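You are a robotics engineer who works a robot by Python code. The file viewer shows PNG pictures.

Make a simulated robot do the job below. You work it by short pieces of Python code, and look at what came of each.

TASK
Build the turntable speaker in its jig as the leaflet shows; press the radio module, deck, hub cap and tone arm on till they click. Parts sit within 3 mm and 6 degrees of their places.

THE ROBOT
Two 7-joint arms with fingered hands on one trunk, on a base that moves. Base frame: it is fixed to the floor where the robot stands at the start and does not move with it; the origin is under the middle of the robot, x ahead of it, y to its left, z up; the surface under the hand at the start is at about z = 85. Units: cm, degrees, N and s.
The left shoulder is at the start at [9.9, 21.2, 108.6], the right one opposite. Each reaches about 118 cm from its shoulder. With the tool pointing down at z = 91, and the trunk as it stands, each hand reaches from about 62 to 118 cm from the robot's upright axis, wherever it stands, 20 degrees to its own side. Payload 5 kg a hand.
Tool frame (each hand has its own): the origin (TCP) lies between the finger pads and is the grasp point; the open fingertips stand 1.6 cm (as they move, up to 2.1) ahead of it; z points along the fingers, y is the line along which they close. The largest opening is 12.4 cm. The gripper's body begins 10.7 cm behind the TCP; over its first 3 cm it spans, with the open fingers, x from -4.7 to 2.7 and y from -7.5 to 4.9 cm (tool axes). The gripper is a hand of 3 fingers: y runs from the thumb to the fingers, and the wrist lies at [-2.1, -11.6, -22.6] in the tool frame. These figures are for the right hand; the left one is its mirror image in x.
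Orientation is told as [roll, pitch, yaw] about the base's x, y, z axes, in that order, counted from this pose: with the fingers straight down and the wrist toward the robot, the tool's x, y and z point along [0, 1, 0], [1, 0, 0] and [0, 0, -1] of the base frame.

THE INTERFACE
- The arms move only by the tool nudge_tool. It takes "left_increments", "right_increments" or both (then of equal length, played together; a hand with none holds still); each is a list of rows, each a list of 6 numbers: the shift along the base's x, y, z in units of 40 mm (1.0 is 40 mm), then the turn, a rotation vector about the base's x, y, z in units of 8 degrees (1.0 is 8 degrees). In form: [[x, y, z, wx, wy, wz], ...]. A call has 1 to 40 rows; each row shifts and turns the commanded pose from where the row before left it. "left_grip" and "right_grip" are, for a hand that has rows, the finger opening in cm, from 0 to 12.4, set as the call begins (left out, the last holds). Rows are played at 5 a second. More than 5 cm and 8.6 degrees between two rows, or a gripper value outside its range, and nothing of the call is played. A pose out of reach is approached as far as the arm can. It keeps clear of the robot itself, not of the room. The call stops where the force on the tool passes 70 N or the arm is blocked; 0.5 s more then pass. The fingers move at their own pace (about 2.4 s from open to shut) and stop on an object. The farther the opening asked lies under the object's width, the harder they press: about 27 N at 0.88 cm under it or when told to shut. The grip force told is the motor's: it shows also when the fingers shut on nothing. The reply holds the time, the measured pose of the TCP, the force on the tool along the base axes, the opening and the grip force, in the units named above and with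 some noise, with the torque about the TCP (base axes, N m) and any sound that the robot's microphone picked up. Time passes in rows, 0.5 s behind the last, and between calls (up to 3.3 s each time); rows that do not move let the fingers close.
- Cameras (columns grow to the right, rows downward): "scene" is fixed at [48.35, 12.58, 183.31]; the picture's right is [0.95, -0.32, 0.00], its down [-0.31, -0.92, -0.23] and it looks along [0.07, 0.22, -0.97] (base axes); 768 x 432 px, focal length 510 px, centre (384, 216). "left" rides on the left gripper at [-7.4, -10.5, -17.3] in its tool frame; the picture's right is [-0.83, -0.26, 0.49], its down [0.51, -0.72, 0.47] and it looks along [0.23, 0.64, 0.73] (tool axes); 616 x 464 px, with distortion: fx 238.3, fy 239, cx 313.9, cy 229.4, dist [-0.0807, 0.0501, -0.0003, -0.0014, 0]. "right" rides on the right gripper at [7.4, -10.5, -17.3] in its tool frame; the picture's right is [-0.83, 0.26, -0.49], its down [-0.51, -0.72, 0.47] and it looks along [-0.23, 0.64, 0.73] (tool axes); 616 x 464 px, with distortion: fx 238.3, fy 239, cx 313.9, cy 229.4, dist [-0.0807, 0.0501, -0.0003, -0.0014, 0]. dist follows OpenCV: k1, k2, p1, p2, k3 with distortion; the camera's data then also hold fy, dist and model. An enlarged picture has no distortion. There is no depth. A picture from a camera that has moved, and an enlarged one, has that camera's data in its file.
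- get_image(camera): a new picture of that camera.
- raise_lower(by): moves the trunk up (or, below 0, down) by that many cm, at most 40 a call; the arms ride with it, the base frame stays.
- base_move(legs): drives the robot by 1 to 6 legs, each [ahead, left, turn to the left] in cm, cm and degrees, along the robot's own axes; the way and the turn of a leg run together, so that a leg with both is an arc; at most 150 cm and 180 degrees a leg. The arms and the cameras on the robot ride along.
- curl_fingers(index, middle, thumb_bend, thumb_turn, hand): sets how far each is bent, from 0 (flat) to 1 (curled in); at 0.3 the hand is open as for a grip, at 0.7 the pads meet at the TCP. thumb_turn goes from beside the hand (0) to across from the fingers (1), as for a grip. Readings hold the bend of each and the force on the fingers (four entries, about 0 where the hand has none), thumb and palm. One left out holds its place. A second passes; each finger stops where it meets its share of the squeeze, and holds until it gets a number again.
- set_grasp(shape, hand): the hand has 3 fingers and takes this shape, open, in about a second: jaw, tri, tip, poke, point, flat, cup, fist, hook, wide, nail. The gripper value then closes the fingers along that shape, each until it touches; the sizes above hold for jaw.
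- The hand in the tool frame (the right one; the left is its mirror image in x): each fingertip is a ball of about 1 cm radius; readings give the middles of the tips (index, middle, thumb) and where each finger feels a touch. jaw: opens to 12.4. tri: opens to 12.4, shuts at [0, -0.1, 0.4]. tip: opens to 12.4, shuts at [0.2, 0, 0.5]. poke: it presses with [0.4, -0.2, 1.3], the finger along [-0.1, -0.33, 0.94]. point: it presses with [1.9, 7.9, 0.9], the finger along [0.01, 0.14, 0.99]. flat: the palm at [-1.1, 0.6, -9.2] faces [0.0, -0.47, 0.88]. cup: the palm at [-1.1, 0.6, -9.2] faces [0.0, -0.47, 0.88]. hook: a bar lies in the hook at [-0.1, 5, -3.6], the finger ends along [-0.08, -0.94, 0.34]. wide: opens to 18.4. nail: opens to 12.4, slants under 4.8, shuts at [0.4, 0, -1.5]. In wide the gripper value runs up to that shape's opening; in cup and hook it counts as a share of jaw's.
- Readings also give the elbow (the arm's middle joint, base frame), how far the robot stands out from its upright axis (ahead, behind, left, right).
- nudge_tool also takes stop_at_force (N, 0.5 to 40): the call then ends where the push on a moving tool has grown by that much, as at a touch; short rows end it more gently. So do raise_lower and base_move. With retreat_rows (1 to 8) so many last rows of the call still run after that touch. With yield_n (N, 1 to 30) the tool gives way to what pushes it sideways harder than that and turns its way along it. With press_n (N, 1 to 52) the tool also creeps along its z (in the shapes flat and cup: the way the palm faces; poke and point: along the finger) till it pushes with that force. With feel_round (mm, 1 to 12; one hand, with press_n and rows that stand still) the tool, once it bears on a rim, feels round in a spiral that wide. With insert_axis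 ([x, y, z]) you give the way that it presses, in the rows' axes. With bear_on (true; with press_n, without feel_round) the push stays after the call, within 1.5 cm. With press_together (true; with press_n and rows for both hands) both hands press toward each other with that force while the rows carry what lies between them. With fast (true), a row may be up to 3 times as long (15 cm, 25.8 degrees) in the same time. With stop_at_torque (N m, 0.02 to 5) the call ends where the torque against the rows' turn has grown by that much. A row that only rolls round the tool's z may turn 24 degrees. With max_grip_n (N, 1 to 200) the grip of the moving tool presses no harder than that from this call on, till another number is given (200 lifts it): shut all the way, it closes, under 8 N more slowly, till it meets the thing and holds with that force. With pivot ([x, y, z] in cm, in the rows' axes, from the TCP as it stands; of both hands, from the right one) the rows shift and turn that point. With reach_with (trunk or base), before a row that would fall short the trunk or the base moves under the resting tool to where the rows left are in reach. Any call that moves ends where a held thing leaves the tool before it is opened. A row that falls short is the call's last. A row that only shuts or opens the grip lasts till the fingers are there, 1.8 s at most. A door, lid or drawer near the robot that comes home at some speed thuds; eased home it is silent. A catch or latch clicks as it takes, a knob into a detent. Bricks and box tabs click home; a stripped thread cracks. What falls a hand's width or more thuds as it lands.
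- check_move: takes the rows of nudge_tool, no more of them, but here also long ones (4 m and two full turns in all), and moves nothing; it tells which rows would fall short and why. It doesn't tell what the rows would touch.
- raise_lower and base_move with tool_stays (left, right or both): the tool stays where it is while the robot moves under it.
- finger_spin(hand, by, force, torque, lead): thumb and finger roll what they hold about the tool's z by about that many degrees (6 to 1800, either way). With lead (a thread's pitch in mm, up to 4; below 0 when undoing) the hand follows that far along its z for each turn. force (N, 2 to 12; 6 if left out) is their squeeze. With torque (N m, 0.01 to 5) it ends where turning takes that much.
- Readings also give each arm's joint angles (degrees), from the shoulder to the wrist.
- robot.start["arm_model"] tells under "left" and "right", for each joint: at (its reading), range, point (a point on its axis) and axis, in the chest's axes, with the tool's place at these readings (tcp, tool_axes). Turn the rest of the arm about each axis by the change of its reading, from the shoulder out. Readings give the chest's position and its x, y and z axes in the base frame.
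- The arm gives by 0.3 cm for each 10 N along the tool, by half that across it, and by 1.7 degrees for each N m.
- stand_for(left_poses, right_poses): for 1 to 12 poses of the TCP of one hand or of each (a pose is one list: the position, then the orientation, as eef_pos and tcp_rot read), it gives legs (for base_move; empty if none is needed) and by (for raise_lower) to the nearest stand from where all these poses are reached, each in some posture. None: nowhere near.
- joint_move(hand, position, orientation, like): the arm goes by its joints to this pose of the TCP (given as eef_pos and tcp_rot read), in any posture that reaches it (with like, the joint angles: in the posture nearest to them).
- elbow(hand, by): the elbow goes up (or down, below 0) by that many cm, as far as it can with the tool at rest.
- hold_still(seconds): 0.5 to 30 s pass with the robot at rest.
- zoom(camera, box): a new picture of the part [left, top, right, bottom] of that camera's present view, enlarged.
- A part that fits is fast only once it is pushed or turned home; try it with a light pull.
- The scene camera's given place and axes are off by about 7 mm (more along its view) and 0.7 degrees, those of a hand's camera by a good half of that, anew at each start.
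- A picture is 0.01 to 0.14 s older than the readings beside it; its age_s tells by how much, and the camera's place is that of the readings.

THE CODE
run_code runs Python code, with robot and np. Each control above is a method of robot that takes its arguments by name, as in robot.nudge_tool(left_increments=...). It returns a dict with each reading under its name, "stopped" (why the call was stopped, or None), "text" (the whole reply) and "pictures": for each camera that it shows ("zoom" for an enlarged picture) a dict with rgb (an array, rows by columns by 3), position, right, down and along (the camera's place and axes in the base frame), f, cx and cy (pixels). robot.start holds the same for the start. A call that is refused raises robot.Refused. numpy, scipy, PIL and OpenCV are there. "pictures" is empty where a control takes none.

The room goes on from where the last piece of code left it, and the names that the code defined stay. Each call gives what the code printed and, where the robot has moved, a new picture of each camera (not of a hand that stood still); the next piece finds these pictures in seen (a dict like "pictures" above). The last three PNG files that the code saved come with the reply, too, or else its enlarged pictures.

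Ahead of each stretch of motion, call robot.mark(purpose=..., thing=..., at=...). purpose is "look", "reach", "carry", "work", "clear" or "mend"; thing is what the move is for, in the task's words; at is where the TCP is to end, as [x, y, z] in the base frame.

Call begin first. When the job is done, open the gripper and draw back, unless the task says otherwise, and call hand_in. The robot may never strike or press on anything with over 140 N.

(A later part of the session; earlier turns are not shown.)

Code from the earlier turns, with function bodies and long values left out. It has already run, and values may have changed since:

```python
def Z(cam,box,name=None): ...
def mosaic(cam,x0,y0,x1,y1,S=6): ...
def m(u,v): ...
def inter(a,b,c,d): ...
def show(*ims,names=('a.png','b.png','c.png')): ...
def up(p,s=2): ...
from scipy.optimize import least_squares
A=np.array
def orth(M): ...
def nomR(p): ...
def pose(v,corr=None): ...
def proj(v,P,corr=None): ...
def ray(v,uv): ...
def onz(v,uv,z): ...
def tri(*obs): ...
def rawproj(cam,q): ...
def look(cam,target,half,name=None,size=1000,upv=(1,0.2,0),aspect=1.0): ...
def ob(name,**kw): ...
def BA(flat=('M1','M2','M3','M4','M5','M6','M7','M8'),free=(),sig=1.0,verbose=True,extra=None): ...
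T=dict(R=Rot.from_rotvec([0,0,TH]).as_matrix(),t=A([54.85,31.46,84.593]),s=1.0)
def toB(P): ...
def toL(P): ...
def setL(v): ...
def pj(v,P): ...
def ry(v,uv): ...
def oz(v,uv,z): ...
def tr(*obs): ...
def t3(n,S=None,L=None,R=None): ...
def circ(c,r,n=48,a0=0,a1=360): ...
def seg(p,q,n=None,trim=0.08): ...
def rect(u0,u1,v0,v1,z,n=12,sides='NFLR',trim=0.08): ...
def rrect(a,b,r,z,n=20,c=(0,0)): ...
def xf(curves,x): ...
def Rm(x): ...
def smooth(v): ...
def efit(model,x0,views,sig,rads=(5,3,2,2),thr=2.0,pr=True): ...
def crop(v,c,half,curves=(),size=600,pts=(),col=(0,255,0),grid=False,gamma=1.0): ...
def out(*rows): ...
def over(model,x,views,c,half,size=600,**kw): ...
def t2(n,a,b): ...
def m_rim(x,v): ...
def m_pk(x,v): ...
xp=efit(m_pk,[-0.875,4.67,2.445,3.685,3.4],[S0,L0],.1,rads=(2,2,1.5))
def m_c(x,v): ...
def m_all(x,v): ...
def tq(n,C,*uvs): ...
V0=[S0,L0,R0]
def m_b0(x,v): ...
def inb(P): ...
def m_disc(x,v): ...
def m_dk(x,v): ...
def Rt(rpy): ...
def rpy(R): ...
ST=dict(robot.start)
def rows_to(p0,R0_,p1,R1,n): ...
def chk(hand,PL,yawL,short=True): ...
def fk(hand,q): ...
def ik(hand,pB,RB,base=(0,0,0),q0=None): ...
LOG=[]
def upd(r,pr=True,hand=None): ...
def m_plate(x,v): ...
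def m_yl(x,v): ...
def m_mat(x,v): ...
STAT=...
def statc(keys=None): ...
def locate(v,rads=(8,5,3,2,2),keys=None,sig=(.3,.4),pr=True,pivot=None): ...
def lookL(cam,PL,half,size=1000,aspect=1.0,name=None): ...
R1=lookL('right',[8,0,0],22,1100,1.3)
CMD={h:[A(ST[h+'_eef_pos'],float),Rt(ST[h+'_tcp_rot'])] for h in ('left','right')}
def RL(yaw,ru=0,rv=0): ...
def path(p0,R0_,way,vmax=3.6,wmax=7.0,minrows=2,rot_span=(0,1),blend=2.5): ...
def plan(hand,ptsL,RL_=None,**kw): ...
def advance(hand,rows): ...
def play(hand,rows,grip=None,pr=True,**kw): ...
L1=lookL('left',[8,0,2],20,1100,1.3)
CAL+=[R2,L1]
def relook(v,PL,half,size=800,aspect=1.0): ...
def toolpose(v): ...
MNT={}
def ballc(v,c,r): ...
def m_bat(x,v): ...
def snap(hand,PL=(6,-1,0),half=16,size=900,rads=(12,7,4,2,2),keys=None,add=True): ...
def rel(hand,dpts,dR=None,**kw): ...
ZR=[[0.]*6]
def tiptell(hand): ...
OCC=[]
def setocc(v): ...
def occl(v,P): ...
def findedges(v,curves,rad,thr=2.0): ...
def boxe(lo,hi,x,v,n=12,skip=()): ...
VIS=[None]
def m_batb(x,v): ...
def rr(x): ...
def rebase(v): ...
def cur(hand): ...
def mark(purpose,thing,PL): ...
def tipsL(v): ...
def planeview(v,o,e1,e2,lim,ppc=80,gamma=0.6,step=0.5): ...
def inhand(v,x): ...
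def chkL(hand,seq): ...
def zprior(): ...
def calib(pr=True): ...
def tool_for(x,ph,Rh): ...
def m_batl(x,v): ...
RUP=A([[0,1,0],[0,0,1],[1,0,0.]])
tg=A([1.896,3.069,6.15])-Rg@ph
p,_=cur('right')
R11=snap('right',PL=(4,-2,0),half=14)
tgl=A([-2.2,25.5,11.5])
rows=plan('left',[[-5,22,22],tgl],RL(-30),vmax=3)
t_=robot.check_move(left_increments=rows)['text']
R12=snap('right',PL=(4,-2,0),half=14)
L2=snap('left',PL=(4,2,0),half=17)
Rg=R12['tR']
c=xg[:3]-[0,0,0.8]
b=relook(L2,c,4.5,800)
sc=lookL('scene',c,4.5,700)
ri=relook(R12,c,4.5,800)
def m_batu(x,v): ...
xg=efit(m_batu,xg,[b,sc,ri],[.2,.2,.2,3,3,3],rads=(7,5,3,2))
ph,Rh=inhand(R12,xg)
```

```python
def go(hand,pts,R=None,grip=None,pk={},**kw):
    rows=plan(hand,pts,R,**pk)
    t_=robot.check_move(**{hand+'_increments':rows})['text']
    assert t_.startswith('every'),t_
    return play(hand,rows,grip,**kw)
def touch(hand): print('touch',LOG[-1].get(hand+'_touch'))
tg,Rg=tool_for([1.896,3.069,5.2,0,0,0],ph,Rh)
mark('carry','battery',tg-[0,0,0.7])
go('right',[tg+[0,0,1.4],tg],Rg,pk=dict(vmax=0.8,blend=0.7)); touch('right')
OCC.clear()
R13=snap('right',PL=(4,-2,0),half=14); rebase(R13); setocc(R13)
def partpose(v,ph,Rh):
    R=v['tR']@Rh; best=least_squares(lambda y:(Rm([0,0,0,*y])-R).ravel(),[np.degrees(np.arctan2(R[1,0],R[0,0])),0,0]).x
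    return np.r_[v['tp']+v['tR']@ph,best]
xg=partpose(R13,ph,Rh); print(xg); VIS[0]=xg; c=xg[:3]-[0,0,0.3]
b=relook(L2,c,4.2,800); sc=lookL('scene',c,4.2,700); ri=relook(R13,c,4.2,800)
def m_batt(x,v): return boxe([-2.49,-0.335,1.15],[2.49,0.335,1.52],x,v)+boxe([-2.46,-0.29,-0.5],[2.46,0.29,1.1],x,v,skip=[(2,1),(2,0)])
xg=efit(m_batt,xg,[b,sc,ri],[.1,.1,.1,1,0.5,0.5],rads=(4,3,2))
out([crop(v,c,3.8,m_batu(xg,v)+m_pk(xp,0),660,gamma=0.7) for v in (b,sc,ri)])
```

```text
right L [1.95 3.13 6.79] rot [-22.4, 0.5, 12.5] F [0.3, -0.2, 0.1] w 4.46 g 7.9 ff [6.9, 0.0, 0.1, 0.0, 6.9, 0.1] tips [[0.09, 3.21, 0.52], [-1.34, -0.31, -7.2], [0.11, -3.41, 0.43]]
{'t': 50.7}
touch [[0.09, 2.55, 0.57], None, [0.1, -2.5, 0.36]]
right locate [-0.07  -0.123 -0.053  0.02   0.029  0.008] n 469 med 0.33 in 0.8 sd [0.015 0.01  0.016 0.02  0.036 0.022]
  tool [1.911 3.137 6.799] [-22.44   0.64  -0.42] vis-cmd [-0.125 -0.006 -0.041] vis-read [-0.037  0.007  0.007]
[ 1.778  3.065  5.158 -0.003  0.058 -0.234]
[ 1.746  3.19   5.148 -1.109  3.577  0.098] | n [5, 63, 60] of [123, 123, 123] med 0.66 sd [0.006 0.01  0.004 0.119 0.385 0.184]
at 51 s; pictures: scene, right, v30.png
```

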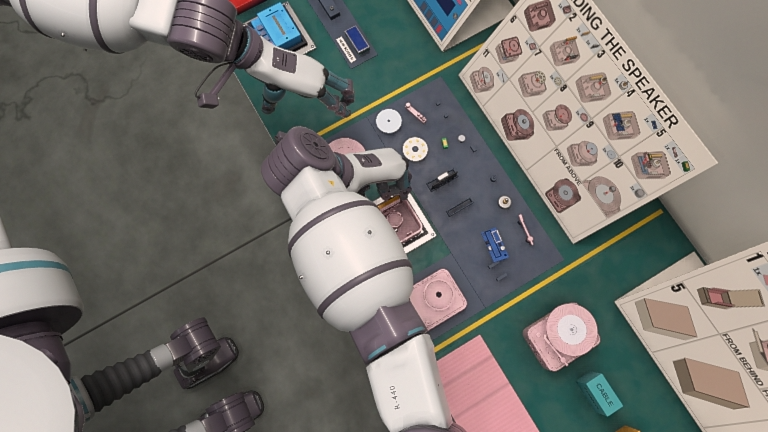

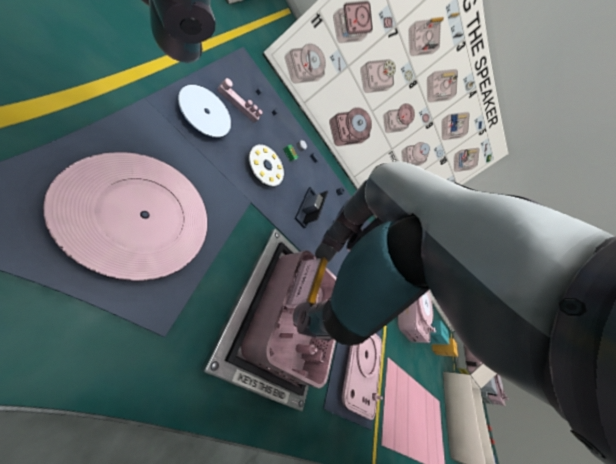

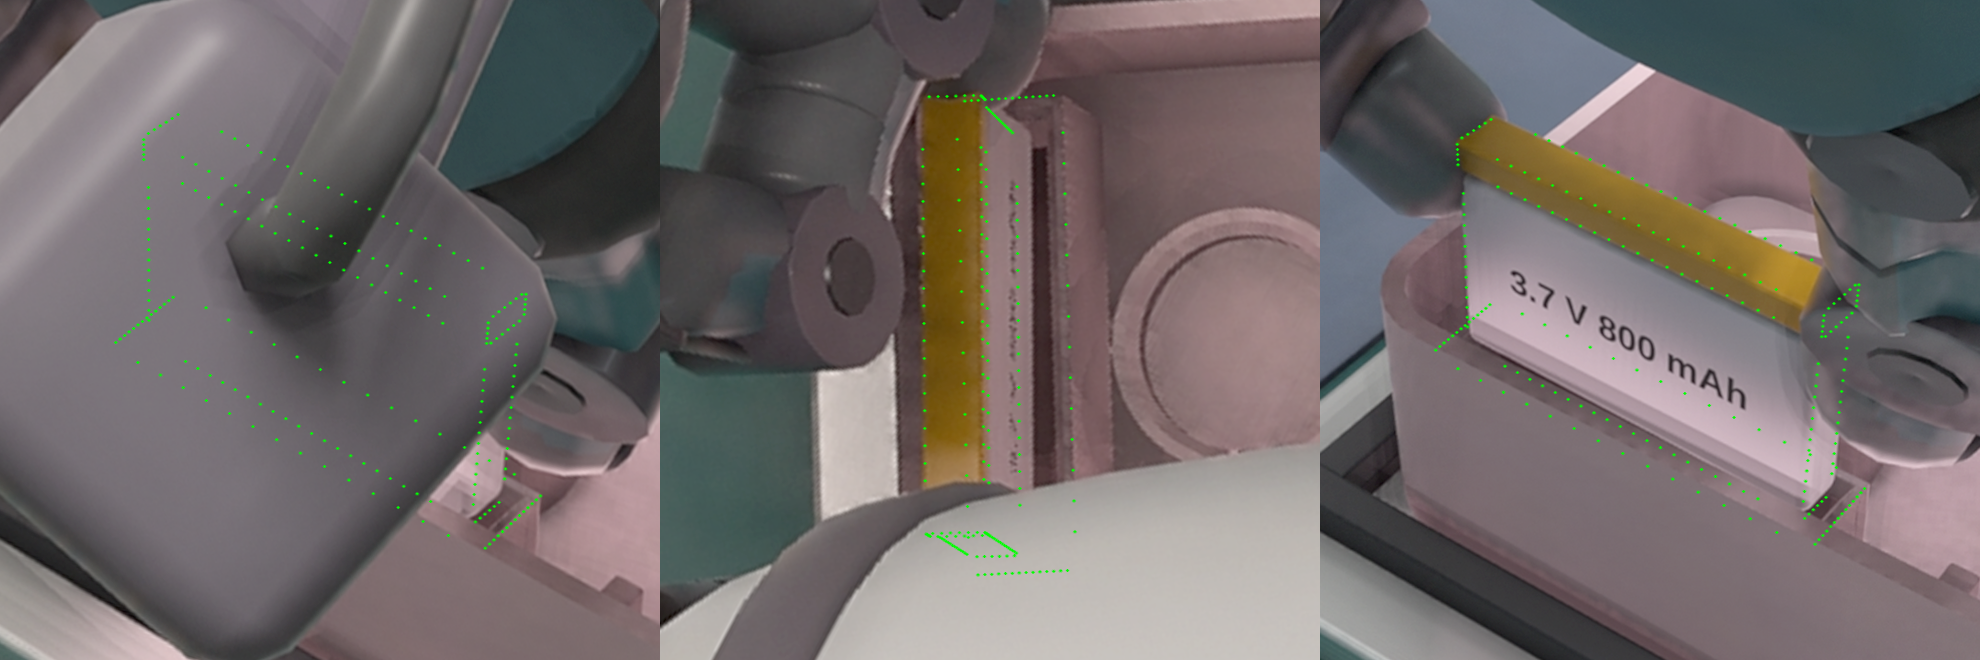

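```python
xg=partpose(R13,ph,Rh)+A([0,0.05,0,0,0,0]); VIS[0]=xg
xg=efit(m_batu,xg,[sc,ri],[.1,.1,.1,1,1,1],rads=(5,4,3,2))
out([crop(v,c,3.4,m_batu(xg,v),800,gamma=0.7) for v in (sc,ri)])
```

```text
[ 1.787  3.118  5.119 -0.078 -0.288 -1.152] | n [76, 108] of [161, 161] med 0.6 sd [0.005 0.003 0.003 0.092 0.089 0.137]
at 51 s; pictures: v31.png
```

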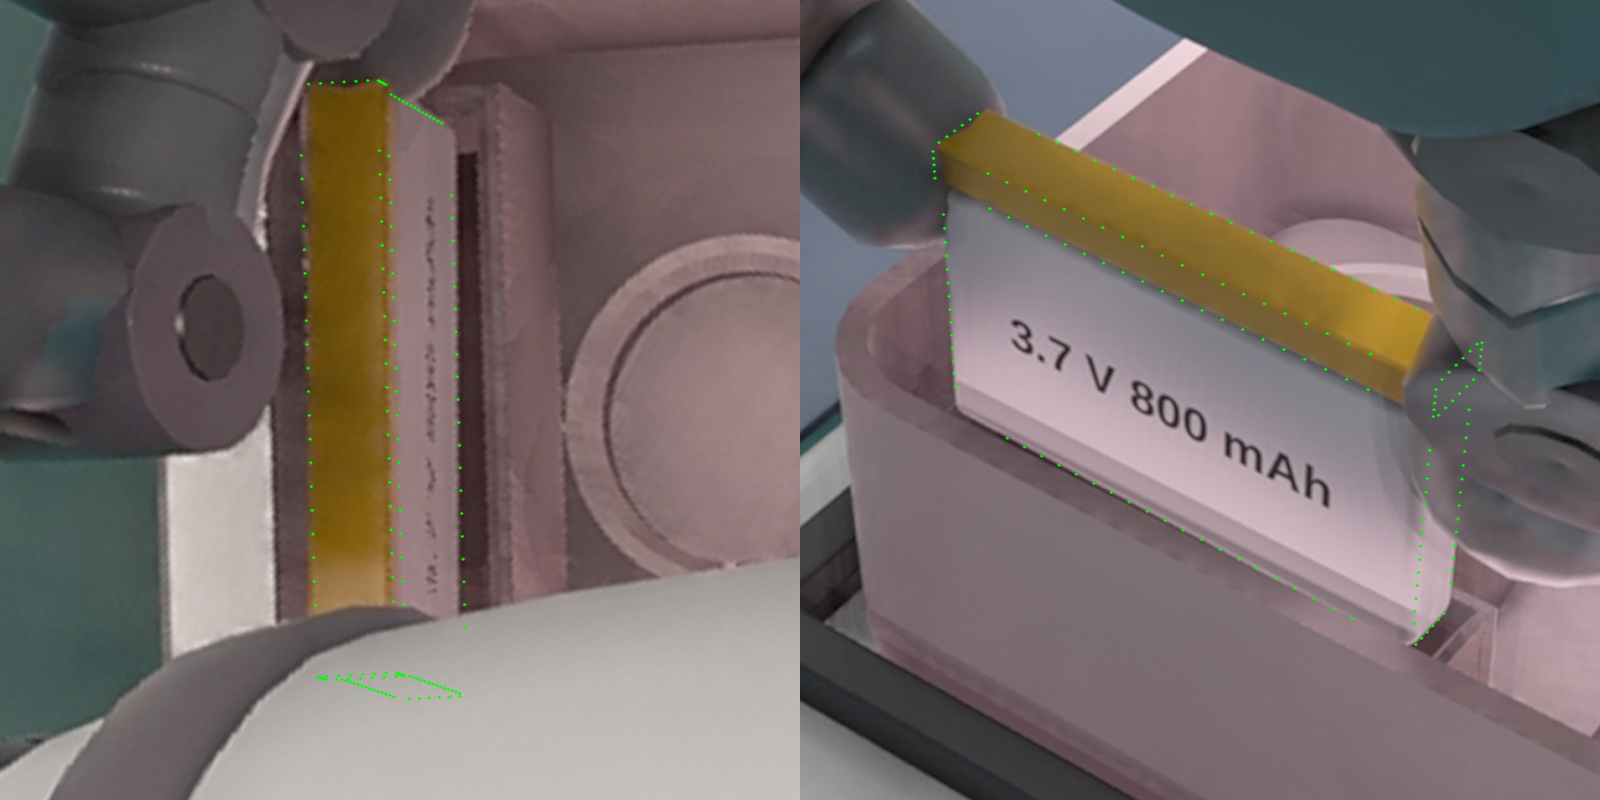

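```python
play('right',rel('right',[[0.09,-0.05,-0.12],[0.1,-0.05,-0.95]],dR=[0,0.8,0],minrows=8,blend=0.1,rot_span=(0,0.3)),stop_at_force=2.5); touch('right')
OCC.clear()
R14=snap('right',PL=(4,-2,0),half=14,add=False); rebase(R14); setocc(R14)
c=A([1.9,3.07,4.3]); sc=lookL('scene',c,4.2,700); ri=relook(R14,c,4.2,800)
ph,Rh=inhand(R13,xg); xg2=partpose(R14,ph,Rh); print(xg2); VIS[0]=xg2
out([crop(v,c,3.6,m_batu(xg2,v),700,gamma=0.7) for v in (sc,ri)])
```

```text
right L [2.18 3.1  6.01] rot [-22.5, 1.3, 12.7] F [0.2, -0.8, 0.4] w 4.4 g 7.5 ff [7.6, 0.0, 0.1, 0.1, 7.0, 0.0] tips [[0.06, 3.09, 0.54], [-1.34, -0.31, -7.2], [-0.09, -3.35, 0.39]]
{'stopped': "stopped in row 8 (right hand): the force on the tool changed by as much as was asked; the commanded pose now lies on the row's line, as far along as the tool got", 't': 52.7, 'stopped in row 8 (right hand)': "the force on the tool changed by as much as was asked; the commanded pose now lies on the row's line, as far along as the tool got"}
touch [[0.09, 2.5, 0.62], None, [0.07, -2.62, 0.37]]
right locate [-0.137  0.05  -0.114  0.095  0.044  0.056] n 470 med 0.35 in 0.79 sd [0.016 0.009 0.015 0.019 0.039 0.023]
  tool [2.064 3.044 6.185] [-22.58   1.21  -0.41] vis-cmd [-0.114 -0.054  0.18 ] vis-read [-0.114 -0.054  0.18 ]
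[ 1.923  3.021  4.507 -0.062 -0.426 -0.584]
at 53 s; pictures: scene, right, v32.png
```

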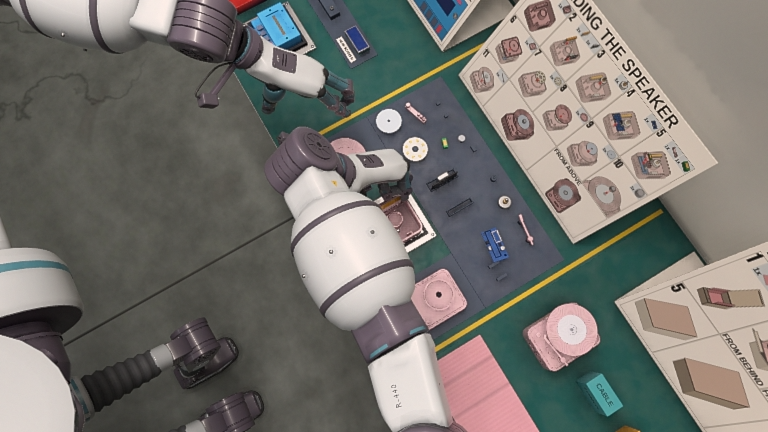

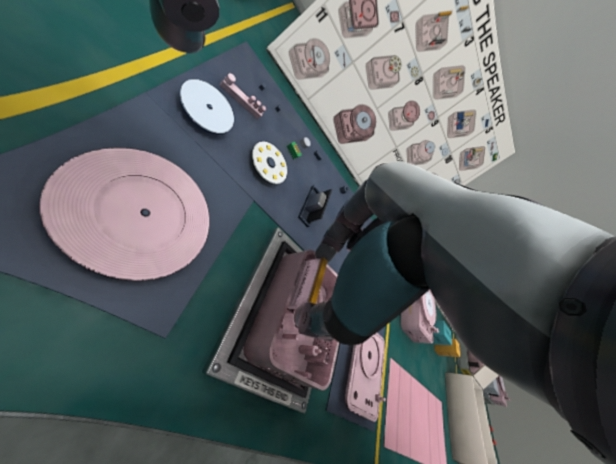

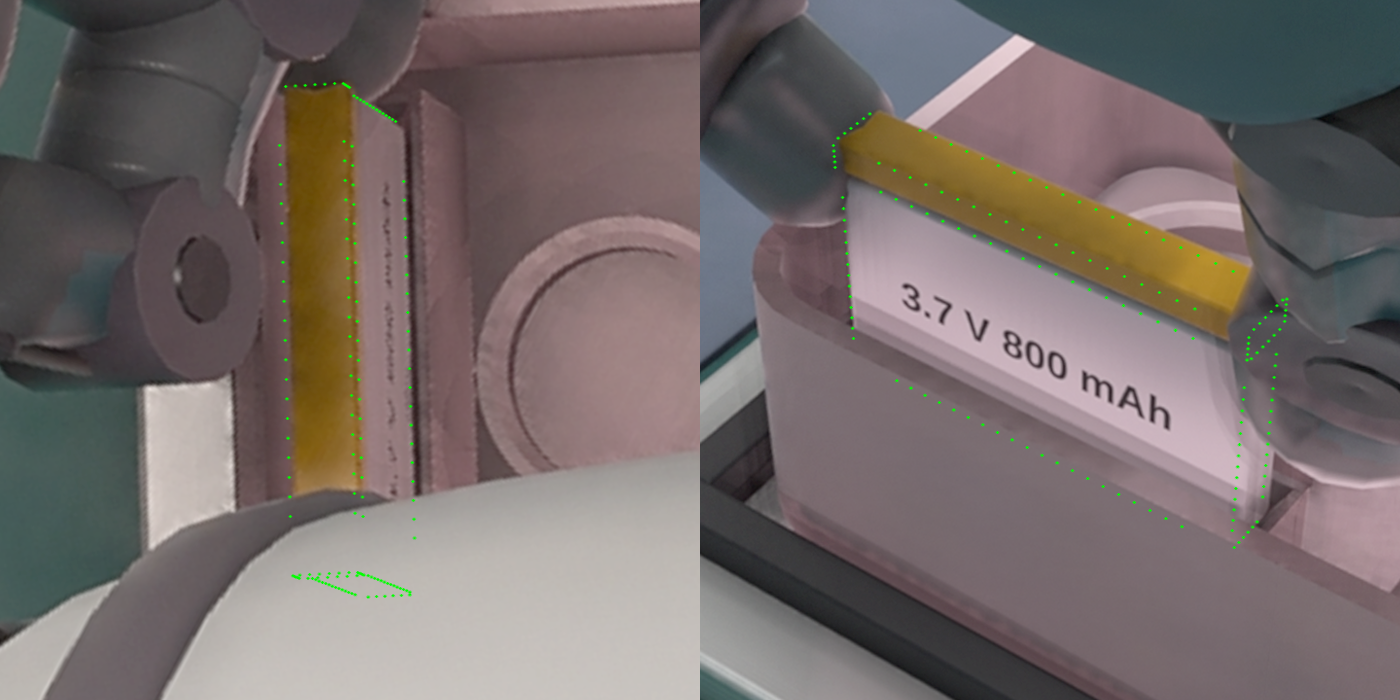

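```python
mark('clear','battery',[3,2,9])
play('right',ZR*2,grip=5.6)
def m_spk(x,v): return boxe([-2.85,-0.13,0.0],[2.85,0.13,2.8],x,v)+boxe([-1.2,0.13,0.2],[1.2,1.02,2.6],x,v)
OCC.clear()
xs=A([14.55,2.485,0,0,0,0]); VIS[0]=xs
xs=efit(m_spk,xs,V0+[R1],[.1,.1,.01,1,.5,.01],rads=(3,2,2))
out([crop(v,[14.6,2.8,1.5],3.6,m_spk(xs,v),500,gamma=0.6) for v in V0+[R1]])
mark('reach','speaker unit',[14.55,2.9,2.8])
go('right',[[2.2,2.7,9.5],[11,2.5,9.5],[14.55,2.9,8]],RL(90),pk=dict(vmax=2,rot_span=(0.1,1)))
upd(robot.set_grasp(shape='jaw',hand='right'),hand='right')
c=A([1.9,2,3.5]); sc=lookL('scene',c,5.5,700); b=relook(L2,c,5.5,700)
xg=A([1.896,3.069,2.57,0,0,0]); VIS[0]=xg
def m_bcap(x,v): return boxe([-2.49,-0.335,1.15],[2.49,0.335,1.52],x,v)
xg=efit(m_bcap,xg,[sc,b],[.1,.1,.2,1,2,1],rads=(5,3,2))
out([crop(v,c,5.5,m_bcap(xg,v),700) for v in (sc,b)])
```

```text
right L [2.18 3.1  5.98] rot [-22.7, 1.2, 12.5] F [1.2, 0.1, 0.5] w 5.67 g 0.0 ff [0.1, 0.0, 0.1, 0.0, 0.1, 0.0] tips [[0.01, 3.75, 0.51], [-1.28, -0.54, -5.76], [0.04, -4.0, 0.38]]
{'t': 54.1}
[14.542  2.467 -0.033 -0.196 -1.127 -0.001] | n [193, 190, 166, 208] of [219, 219, 219, 219] med 0.63 sd [0.006 0.006 0.009 0.088 0.142 0.014]
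right L [14.54  3.09  7.81] rot [0.3, 0.3, 103.2] F [-0.3, 0.1, 0.5] w 5.72 g 0.1 ff [0.0, 0.1, 0.0, 0.0, 0.0, 0.0] tips [[0.01, 3.75, 0.51], [-1.3, -0.44, -5.59], [0.04, -4.0, 0.38]]
{'t': 58.5}
right L [14.53  3.01  7.87] rot [0.4, 0.5, 103.0] F [0.8, -0.5, -0.7] w 12.16 g 0.0 ff [0.0, 0.1, 0.0, 0.0, 0.1, 0.0] tips [[0.8, 7.11, 0.35], [-1.45, 6.83, 0.49], [0.06, -7.18, 0.13]]
{'t': 59.4}
[ 1.955  3.057  2.51   0.144 -1.072  0.264] | n [89, 79] of [93, 93] med 0.44 sd [0.008 0.016 0.005 0.128 0.63  0.227]
at 59 s; pictures: scene, right, v33.png, v34.png
```

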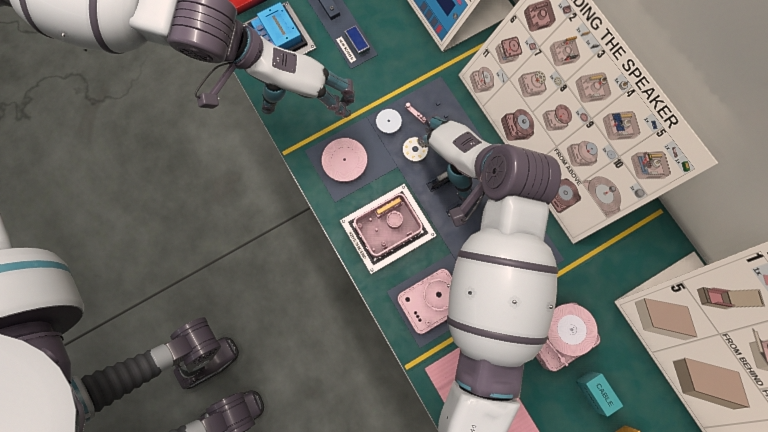

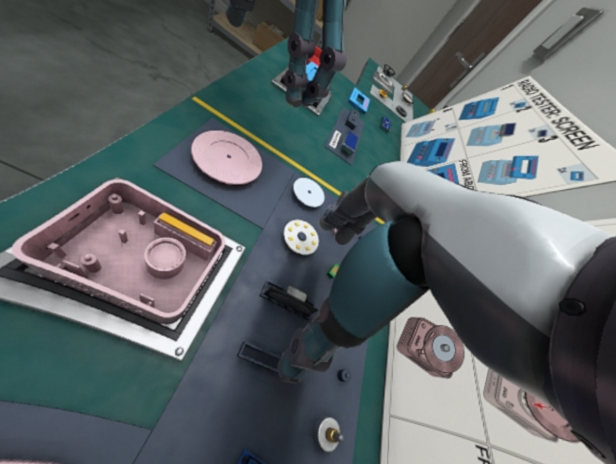

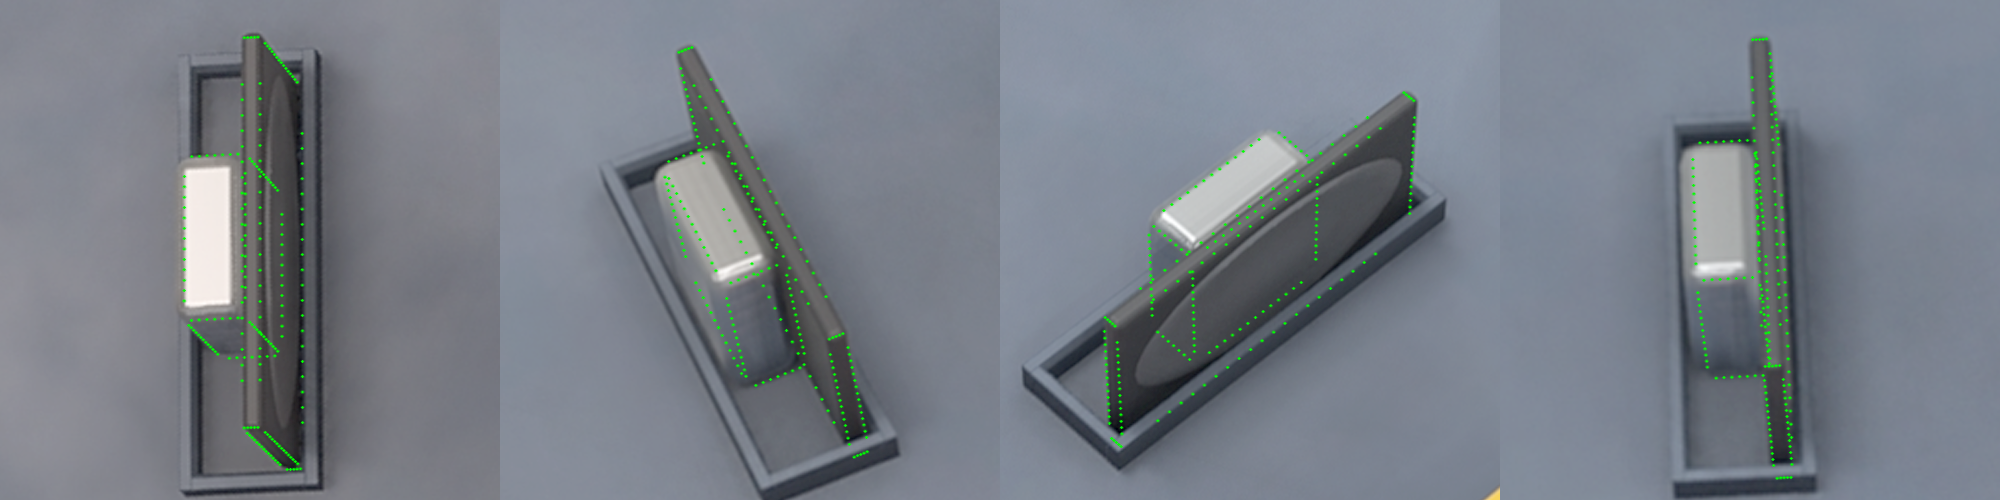

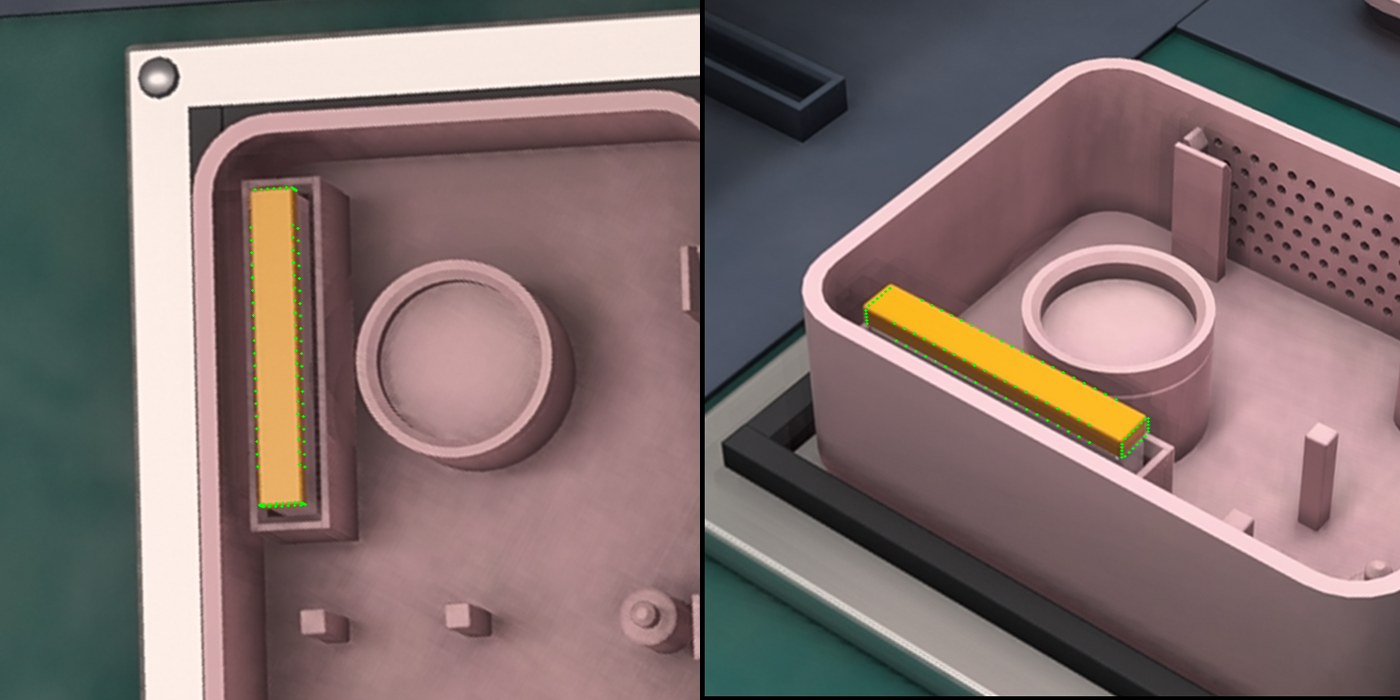

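```python
STAT['bat']=[c_+0 for c_ in m_bat([xg[0],xg[1],xg[2]+1.52,xg[3],0,0,2.5,0.345],0)]
def go2(specs,**kw):
    "specs: hand -> (pts,R,grip,pk)"
    n=max(len(plan(h,s[0],s[1],**s[3])) for h,s in specs.items())
    rows={h:plan(h,s[0],s[1],**{**s[3],'minrows':n}) for h,s in specs.items()}
    a={h+'_increments':r for h,r in rows.items()}
    t_=robot.check_move(**a)['text']; assert t_.startswith('every'),t_
    for h,s in specs.items():
        if s[2] is not None: a[h+'_grip']=float(s[2])
    r=upd(robot.nudge_tool(**a,**kw))
    for h in specs:
        if r['stopped']: CMD[h]=[A(ST[h+'_eef_pos'],float),Rt(ST[h+'_tcp_rot'])]
        else: advance(h,rows[h])
    return r
def m_spk(x,v): return boxe([-2.86,-0.135,1.0],[2.86,0.135,2.79],x,v,skip=[(2,0)])
def m_spk2(x,v): return m_spk(x,v)+boxe([-1.2,0.14,1.0],[1.2,x[6],x[7]],x[:6],v,skip=[(2,0),(1,0)])
VIS[0]=xs; xs2=efit(lambda x,v:m_spk(x[:6],v)+boxe([-1.18,0.14,1.0],[1.18,x[6],x[7]],x[:6],v,skip=[(2,0),(1,0)]),[14.55,2.485,0,0,0,0,1.14,2.56],V0+[R1],[.1,.1,.01,1,1,.01,.03,.03],rads=(2,2))
mark('reach','speaker unit',[14.35,3.0,2.85])
go2({'right':([[18,-21,10]],RL(90),None,dict(vmax=3)),'left':([[11,8,10],[14.35,3.0,5.6]],RL(-90),2.6,dict(vmax=3.2))})
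calib(pr=False)
OCC.clear()
L3=snap('left',PL=(6,-3,0),half=15); rebase(L3)
R15=snap('right',PL=(5,0,0),half=17); rebase(R15)
print(tipsL(L3))
c=A([14.5,3,3.3])
b=relook(L3,c,4.5,700); sc=lookL('scene',c,4.5,700); ri=relook(R15,c,4.5,700)
out([crop(v,c,4.5,m_spk(xs2[:6],v)+[ballc(v,t,1) for t in tipsL(L3)],660,gamma=0.6) for v in (b,sc,ri)])
```

```text
[14.579  2.532 -0.011 -0.073  0.498 -0.     1.141  2.574] | n [107, 121, 106, 122] of [122, 132, 122, 122] med 0.44 sd [0.006 0.012 0.009 0.075 0.281 0.014 0.007 0.018]
left L [14.08  2.96  5.36] rot [-0.1, -0.1, -76.7] F [0.4, -0.3, 0.3] w 2.36 g 0.0 ff [0.0, 0.0, 0.1, 0.1, 0.1, 0.0] tips [[-0.77, 2.23, 0.48], [1.61, 2.19, 0.49], [0.05, -2.37, 0.46]]
right L [ 17.98 -21.11   9.86] rot [0.1, 0.4, 103.0] F [-0.1, 0.9, 0.7] w 12.31 g 0.1 ff [0.0, 0.0, 0.0, 0.0, 0.0, 0.0] tips [[0.98, 6.97, 0.45], [-1.58, 7.31, 0.48], [0.06, -7.18, 0.13]]
{'t': 62.4}
left locate [-0.349 -0.138 -0.13  -0.05  -0.115  0.104] n 693 med 0.28 in 0.83 sd [0.015 0.008 0.014 0.022 0.034 0.021]
  tool [13.882  2.831  5.585] [ -0.14  -0.12 -89.54] vis-cmd [-0.491 -0.131 -0.022] vis-read [-0.218 -0.09   0.221]
right locate [-0.12   0.035 -0.126  0.085 -0.065 -0.037] n 848 med 0.27 in 0.83 sd [0.018 0.008 0.014 0.017 0.028 0.015]
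  tool [ 17.903 -20.929   9.963] [ 0.07  0.41 90.21] vis-cmd [-0.14   0.115 -0.063] vis-read [-0.119  0.223  0.078]
[array([13.129,  0.594,  5.112]), array([15.508,  0.653,  5.096]), array([13.911,  5.2  ,  5.12 ])]
at 62 s; pictures: scene, right, left, v35.png
```

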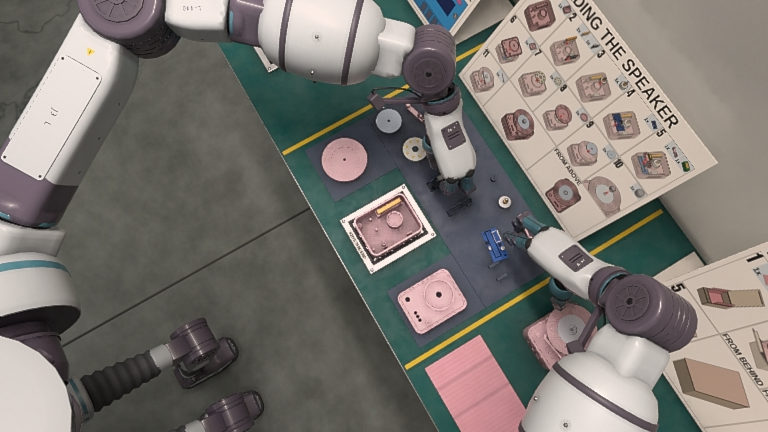

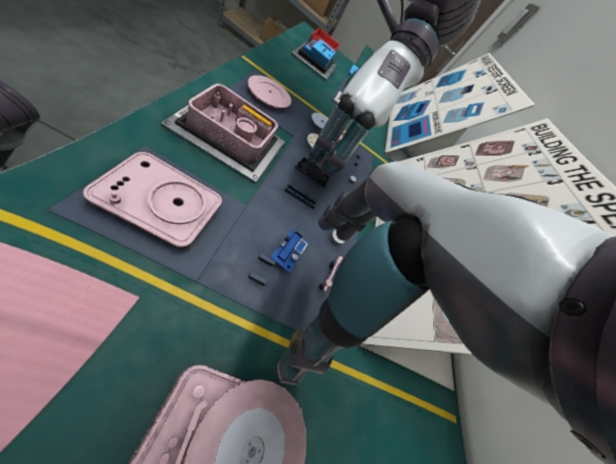

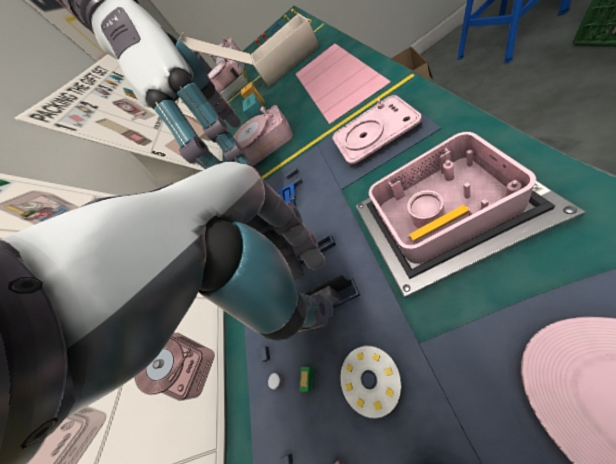

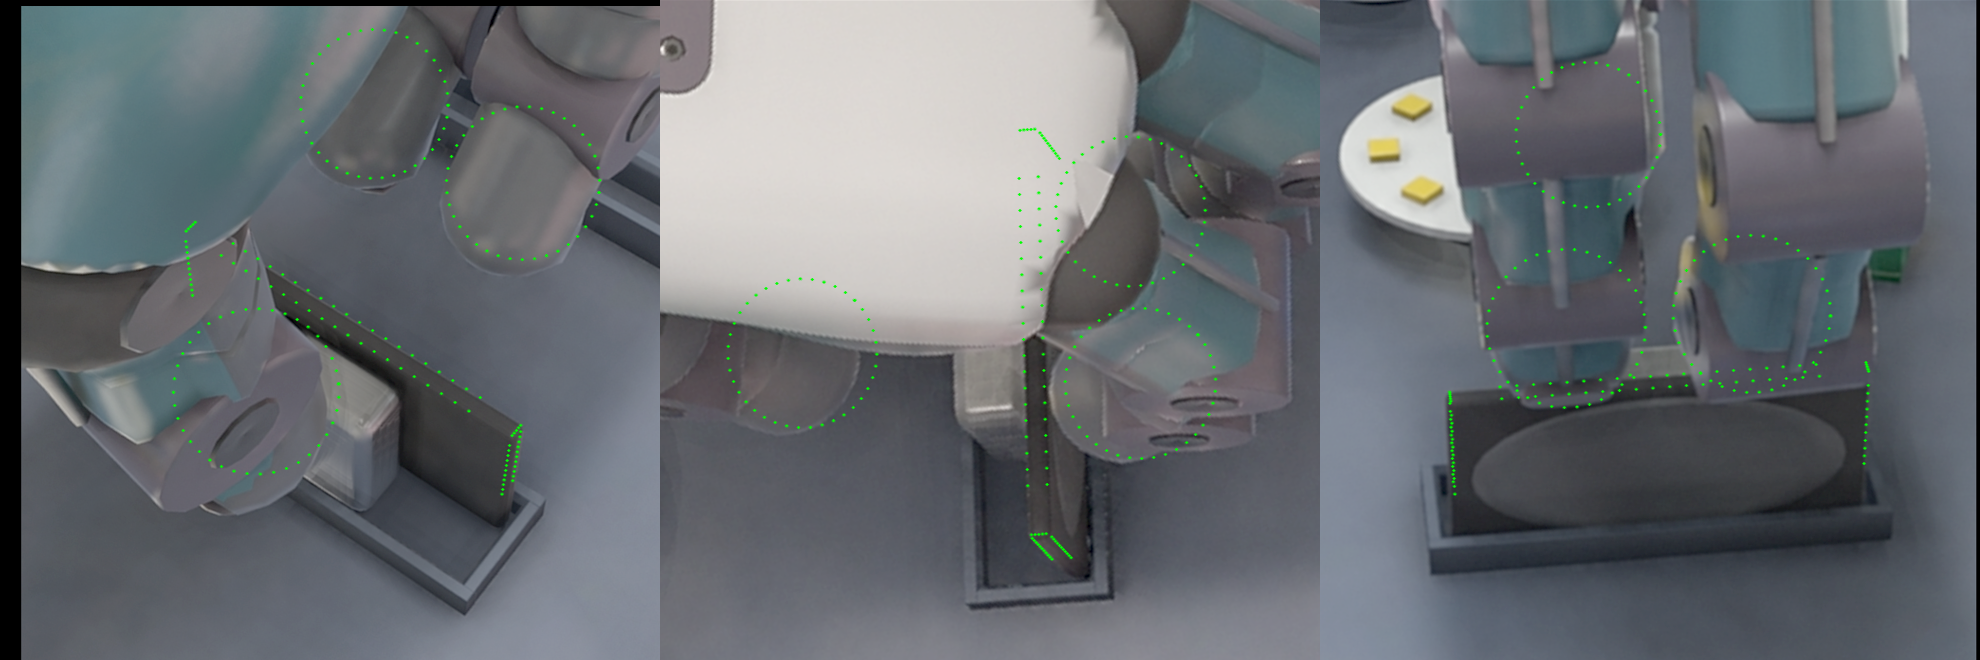

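```python
def remount():
    for h in ('left','right'):
        vs=[v for v in CAL if v['cam']==h]
        pm=np.mean([Rt(v['rot']).T@(v['pn']-v['eef']) for v in vs],0); nomp=A([7.4*(1 if h=='right' else -1),-10.5,-17.3])
        w=len(vs)/(len(vs)+12.)
        MNT[h]=(orth(np.mean([Rt(v['rot']).T@v['Rn'] for v in vs],0)),nomp+w*(pm-nomp)); print(h,len(vs),pm)
remount(); calib()
for v in CAL[4:]:
    v['tp'],v['tR']=toolpose(v); print(v['cam'],(v['tp']-toL(v['eef'])).round(2),(rpy(v['tR'])-rpy(T['R'].T@Rt(v['rot']))).round(2))
rebase(L3); rebase(R15); print(tipsL(L3))
out([crop(v,c,4.5,m_spk(xs2[:6],v)+[ballc(v,t,1) for t in tipsL(L3)],660,gamma=0.6) for v in (b,sc,ri)])
```

```text
left 4 [ -7.386 -10.392 -17.424]
right 12 [  7.429 -10.499 -17.429]
T [54.672 31.507 85.12   0.048  0.006 13.018  0.991] sd [0.025 0.025 0.02  0.023 0.024 0.057 0.001]
{'scene': array([ 0.002,  0.183, -0.513, -0.315, -0.488, -1.072]), 'left': array([ 0.162, -0.196, -0.056, -0.119, -0.247, -0.458]), 'right': array([-0.232, -0.2  , -0.181, -0.12 , -0.099,  0.069])}
right [-0.073 -0.004  0.149 -0.03   0.064  0.034]
right [-0.07   0.002  0.156 -0.027  0.069  0.021]
left [ 0.057 -0.016 -0.1    0.02   0.04   0.04 ]
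right [ 0.078  0.08  -0.029 -0.041 -0.082 -0.005]
left [ 0.206  0.079  0.087  0.029  0.082 -0.081]
right [ 0.079 -0.025  0.117 -0.076  0.068  0.031]
right [0.01 0.07 0.16] [ 0.    0.1  -0.18]
left [ 0.16 -0.03  0.06] [-0.   -0.04  0.02]
right [ 0.02 -0.    0.04] [0.03 0.05 0.07]
right [-0.09  0.17  0.06] [ 0.05 -0.04  0.05]
right [-0.11 -0.07  0.26] [-0.06 -0.    0.07]
right [-0.15  0.07  0.05] [-0.02 -0.04  0.07]
right [0.03 0.03 0.16] [ 0.05 -0.02 -0.05]
right [-0.1  -0.09  0.15] [-0.03 -0.15 -0.03]
right [-0.1  -0.09  0.15] [-0.03 -0.1  -0.07]
left [ 0.07 -0.09  0.09] [ 0.05  0.02 -0.02]
right [-0.05  0.01  0.03] [-0.01  0.13  0.04]
left [-0.08 -0.01  0.24] [-0.04 -0.01  0.07]
right [-0.06  0.22  0.03] [-0.02 -0.06  0.11]
[array([13.223,  0.679,  5.13 ]), array([15.603,  0.733,  5.115]), array([14.015,  5.284,  5.136])]
at 62 s; pictures: v36.png
```

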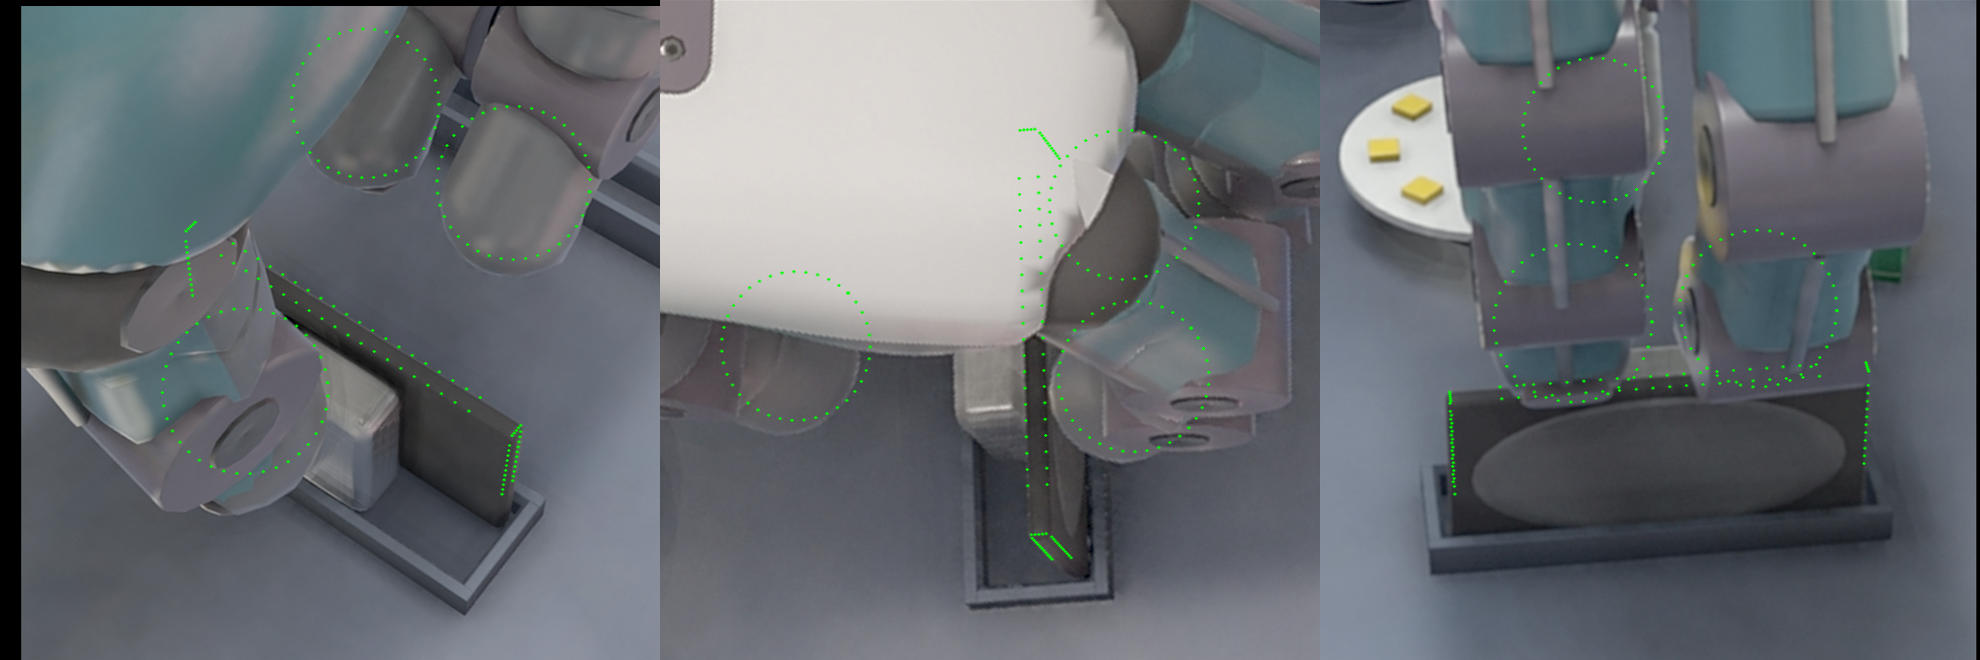

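```python
tg=A([14.35,3.02,2.8])
go('left',[tg+[0,0,1.5],tg],RL(-90),grip=2.0,pk=dict(minrows=5,blend=0.5))
play('left',ZR,grip=0,max_grip_n=8); touch('left')
mark('carry','speaker unit',[-0.2,-3.2,5.7])
play('left',rel('left',[[0,0,1.0]],minrows=5)); touch('left')
OCC.clear()
L4=snap('left',PL=(6,-3,0),half=15); rebase(L4)
def setocc(v,jaw=None):
    OCC.clear(); tp,tR=v['tp'],v['tR']; sx=1 if v['cam']=='right' else -1
    ch=[(v['tips'][0],A([0.1*sx,0.45,-0.9])),(v['tips'][2],A([0,-0.4,-0.9]))]
    if v['tips'][1][2]>-3: ch.append((v['tips'][1],A([0,0.45,-0.9])))
    for tip,d in ch:
        for t,r in ((-0.1,1.05),(0.8,1.1),(1.8,1.35),(2.8,1.35),(4,1.35),(5.5,1.5)): OCC.append((tp+tR@(tip+t*d),r))
    for c,r in (([0,-4.3,-6.5],1.9),([0,-4.5,-8.5],2.2),([-0.3*sx,-4.3,-10.5],2.6),([-1.4*sx,2.5,-5],1.6),([0,1,-11],3.2),([-0.5*sx,-2,-13],3.5),([7.4*sx,-10.5,-18.5],0.01)): OCC.append((tp+tR@A(c),r))
setocc(L4)
c=A([14.5,3,2.6])
b=relook(L4,c,4,700); sc=lookL('scene',c,4,700); ri=relook(R15,c,4,700)
def m_spk(x,v): return boxe([-2.86,-0.135,0.0],[2.86,0.135,2.79],x,v)
xg=A([14.57,2.51,1.0,0,0,0]); VIS[0]=xg
xg=efit(m_spk,xg,[b,sc,ri],[.1,.1,.1,2,3,1],rads=(6,4,3,2))
out([crop(v,c,3.8,m_spk(xg,v),660,gamma=0.5) for v in (b,sc,ri)])
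```

```text
left L [14.48  3.25  2.76] rot [0.0, 0.3, -77.1] F [-0.2, 0.4, -0.9] w 2.04 g 0.0 ff [0.1, 0.1, 0.0, 0.0, 0.2, 0.0] tips [[-0.79, 1.85, 0.52], [1.61, 1.98, 0.5], [0.09, -2.17, 0.34]]
{'t': 63.9}
left L [14.54  3.14  2.66] rot [0.0, 0.3, -77.1] F [0.9, -1.1, 1.2] w 1.0 g 8.1 ff [5.5, 3.0, 0.1, 0.0, 7.0, 0.1] tips [[-0.88, 1.3, 0.42], [1.66, 1.37, 0.58], [-0.03, -1.6, 0.31]]
{'t': 65.2}
touch [[-0.91, 0.6, 0.54], [1.61, 0.61, 0.55], [-0.02, -0.85, 0.36]]
left L [14.61  3.24  3.78] rot [0.1, 0.4, -77.2] F [-1.2, -0.8, -0.5] w 0.85 g 7.5 ff [5.2, 2.2, 0.0, 0.1, 7.7, 0.1] tips [[-0.79, 1.27, 0.61], [1.61, 1.27, 0.55], [-0.06, -1.68, 0.33]]
{'t': 66.4}
touch [[-0.85, 0.67, 0.68], [1.6, 0.52, 0.51], [-0.05, -0.83, 0.29]]
left locate [-0.161 -0.178  0.074 -0.076 -0.03   0.02 ] n 675 med 0.25 in 0.81 sd [0.013 0.008 0.014 0.022 0.03  0.021]
  tool [14.427  3.063  3.805] [  0.1    0.29 -90.11] vis-cmd [0.077 0.043 0.005] vis-read [-0.184 -0.172  0.024]
[14.603  2.465  1.075  0.201 -1.63  -0.97 ] | n [31, 16, 15] of [120, 120, 120] med 0.32 sd [0.006 0.013 0.009 0.145 0.316 0.166]
at 66 s; pictures: scene, left, v37.png
```

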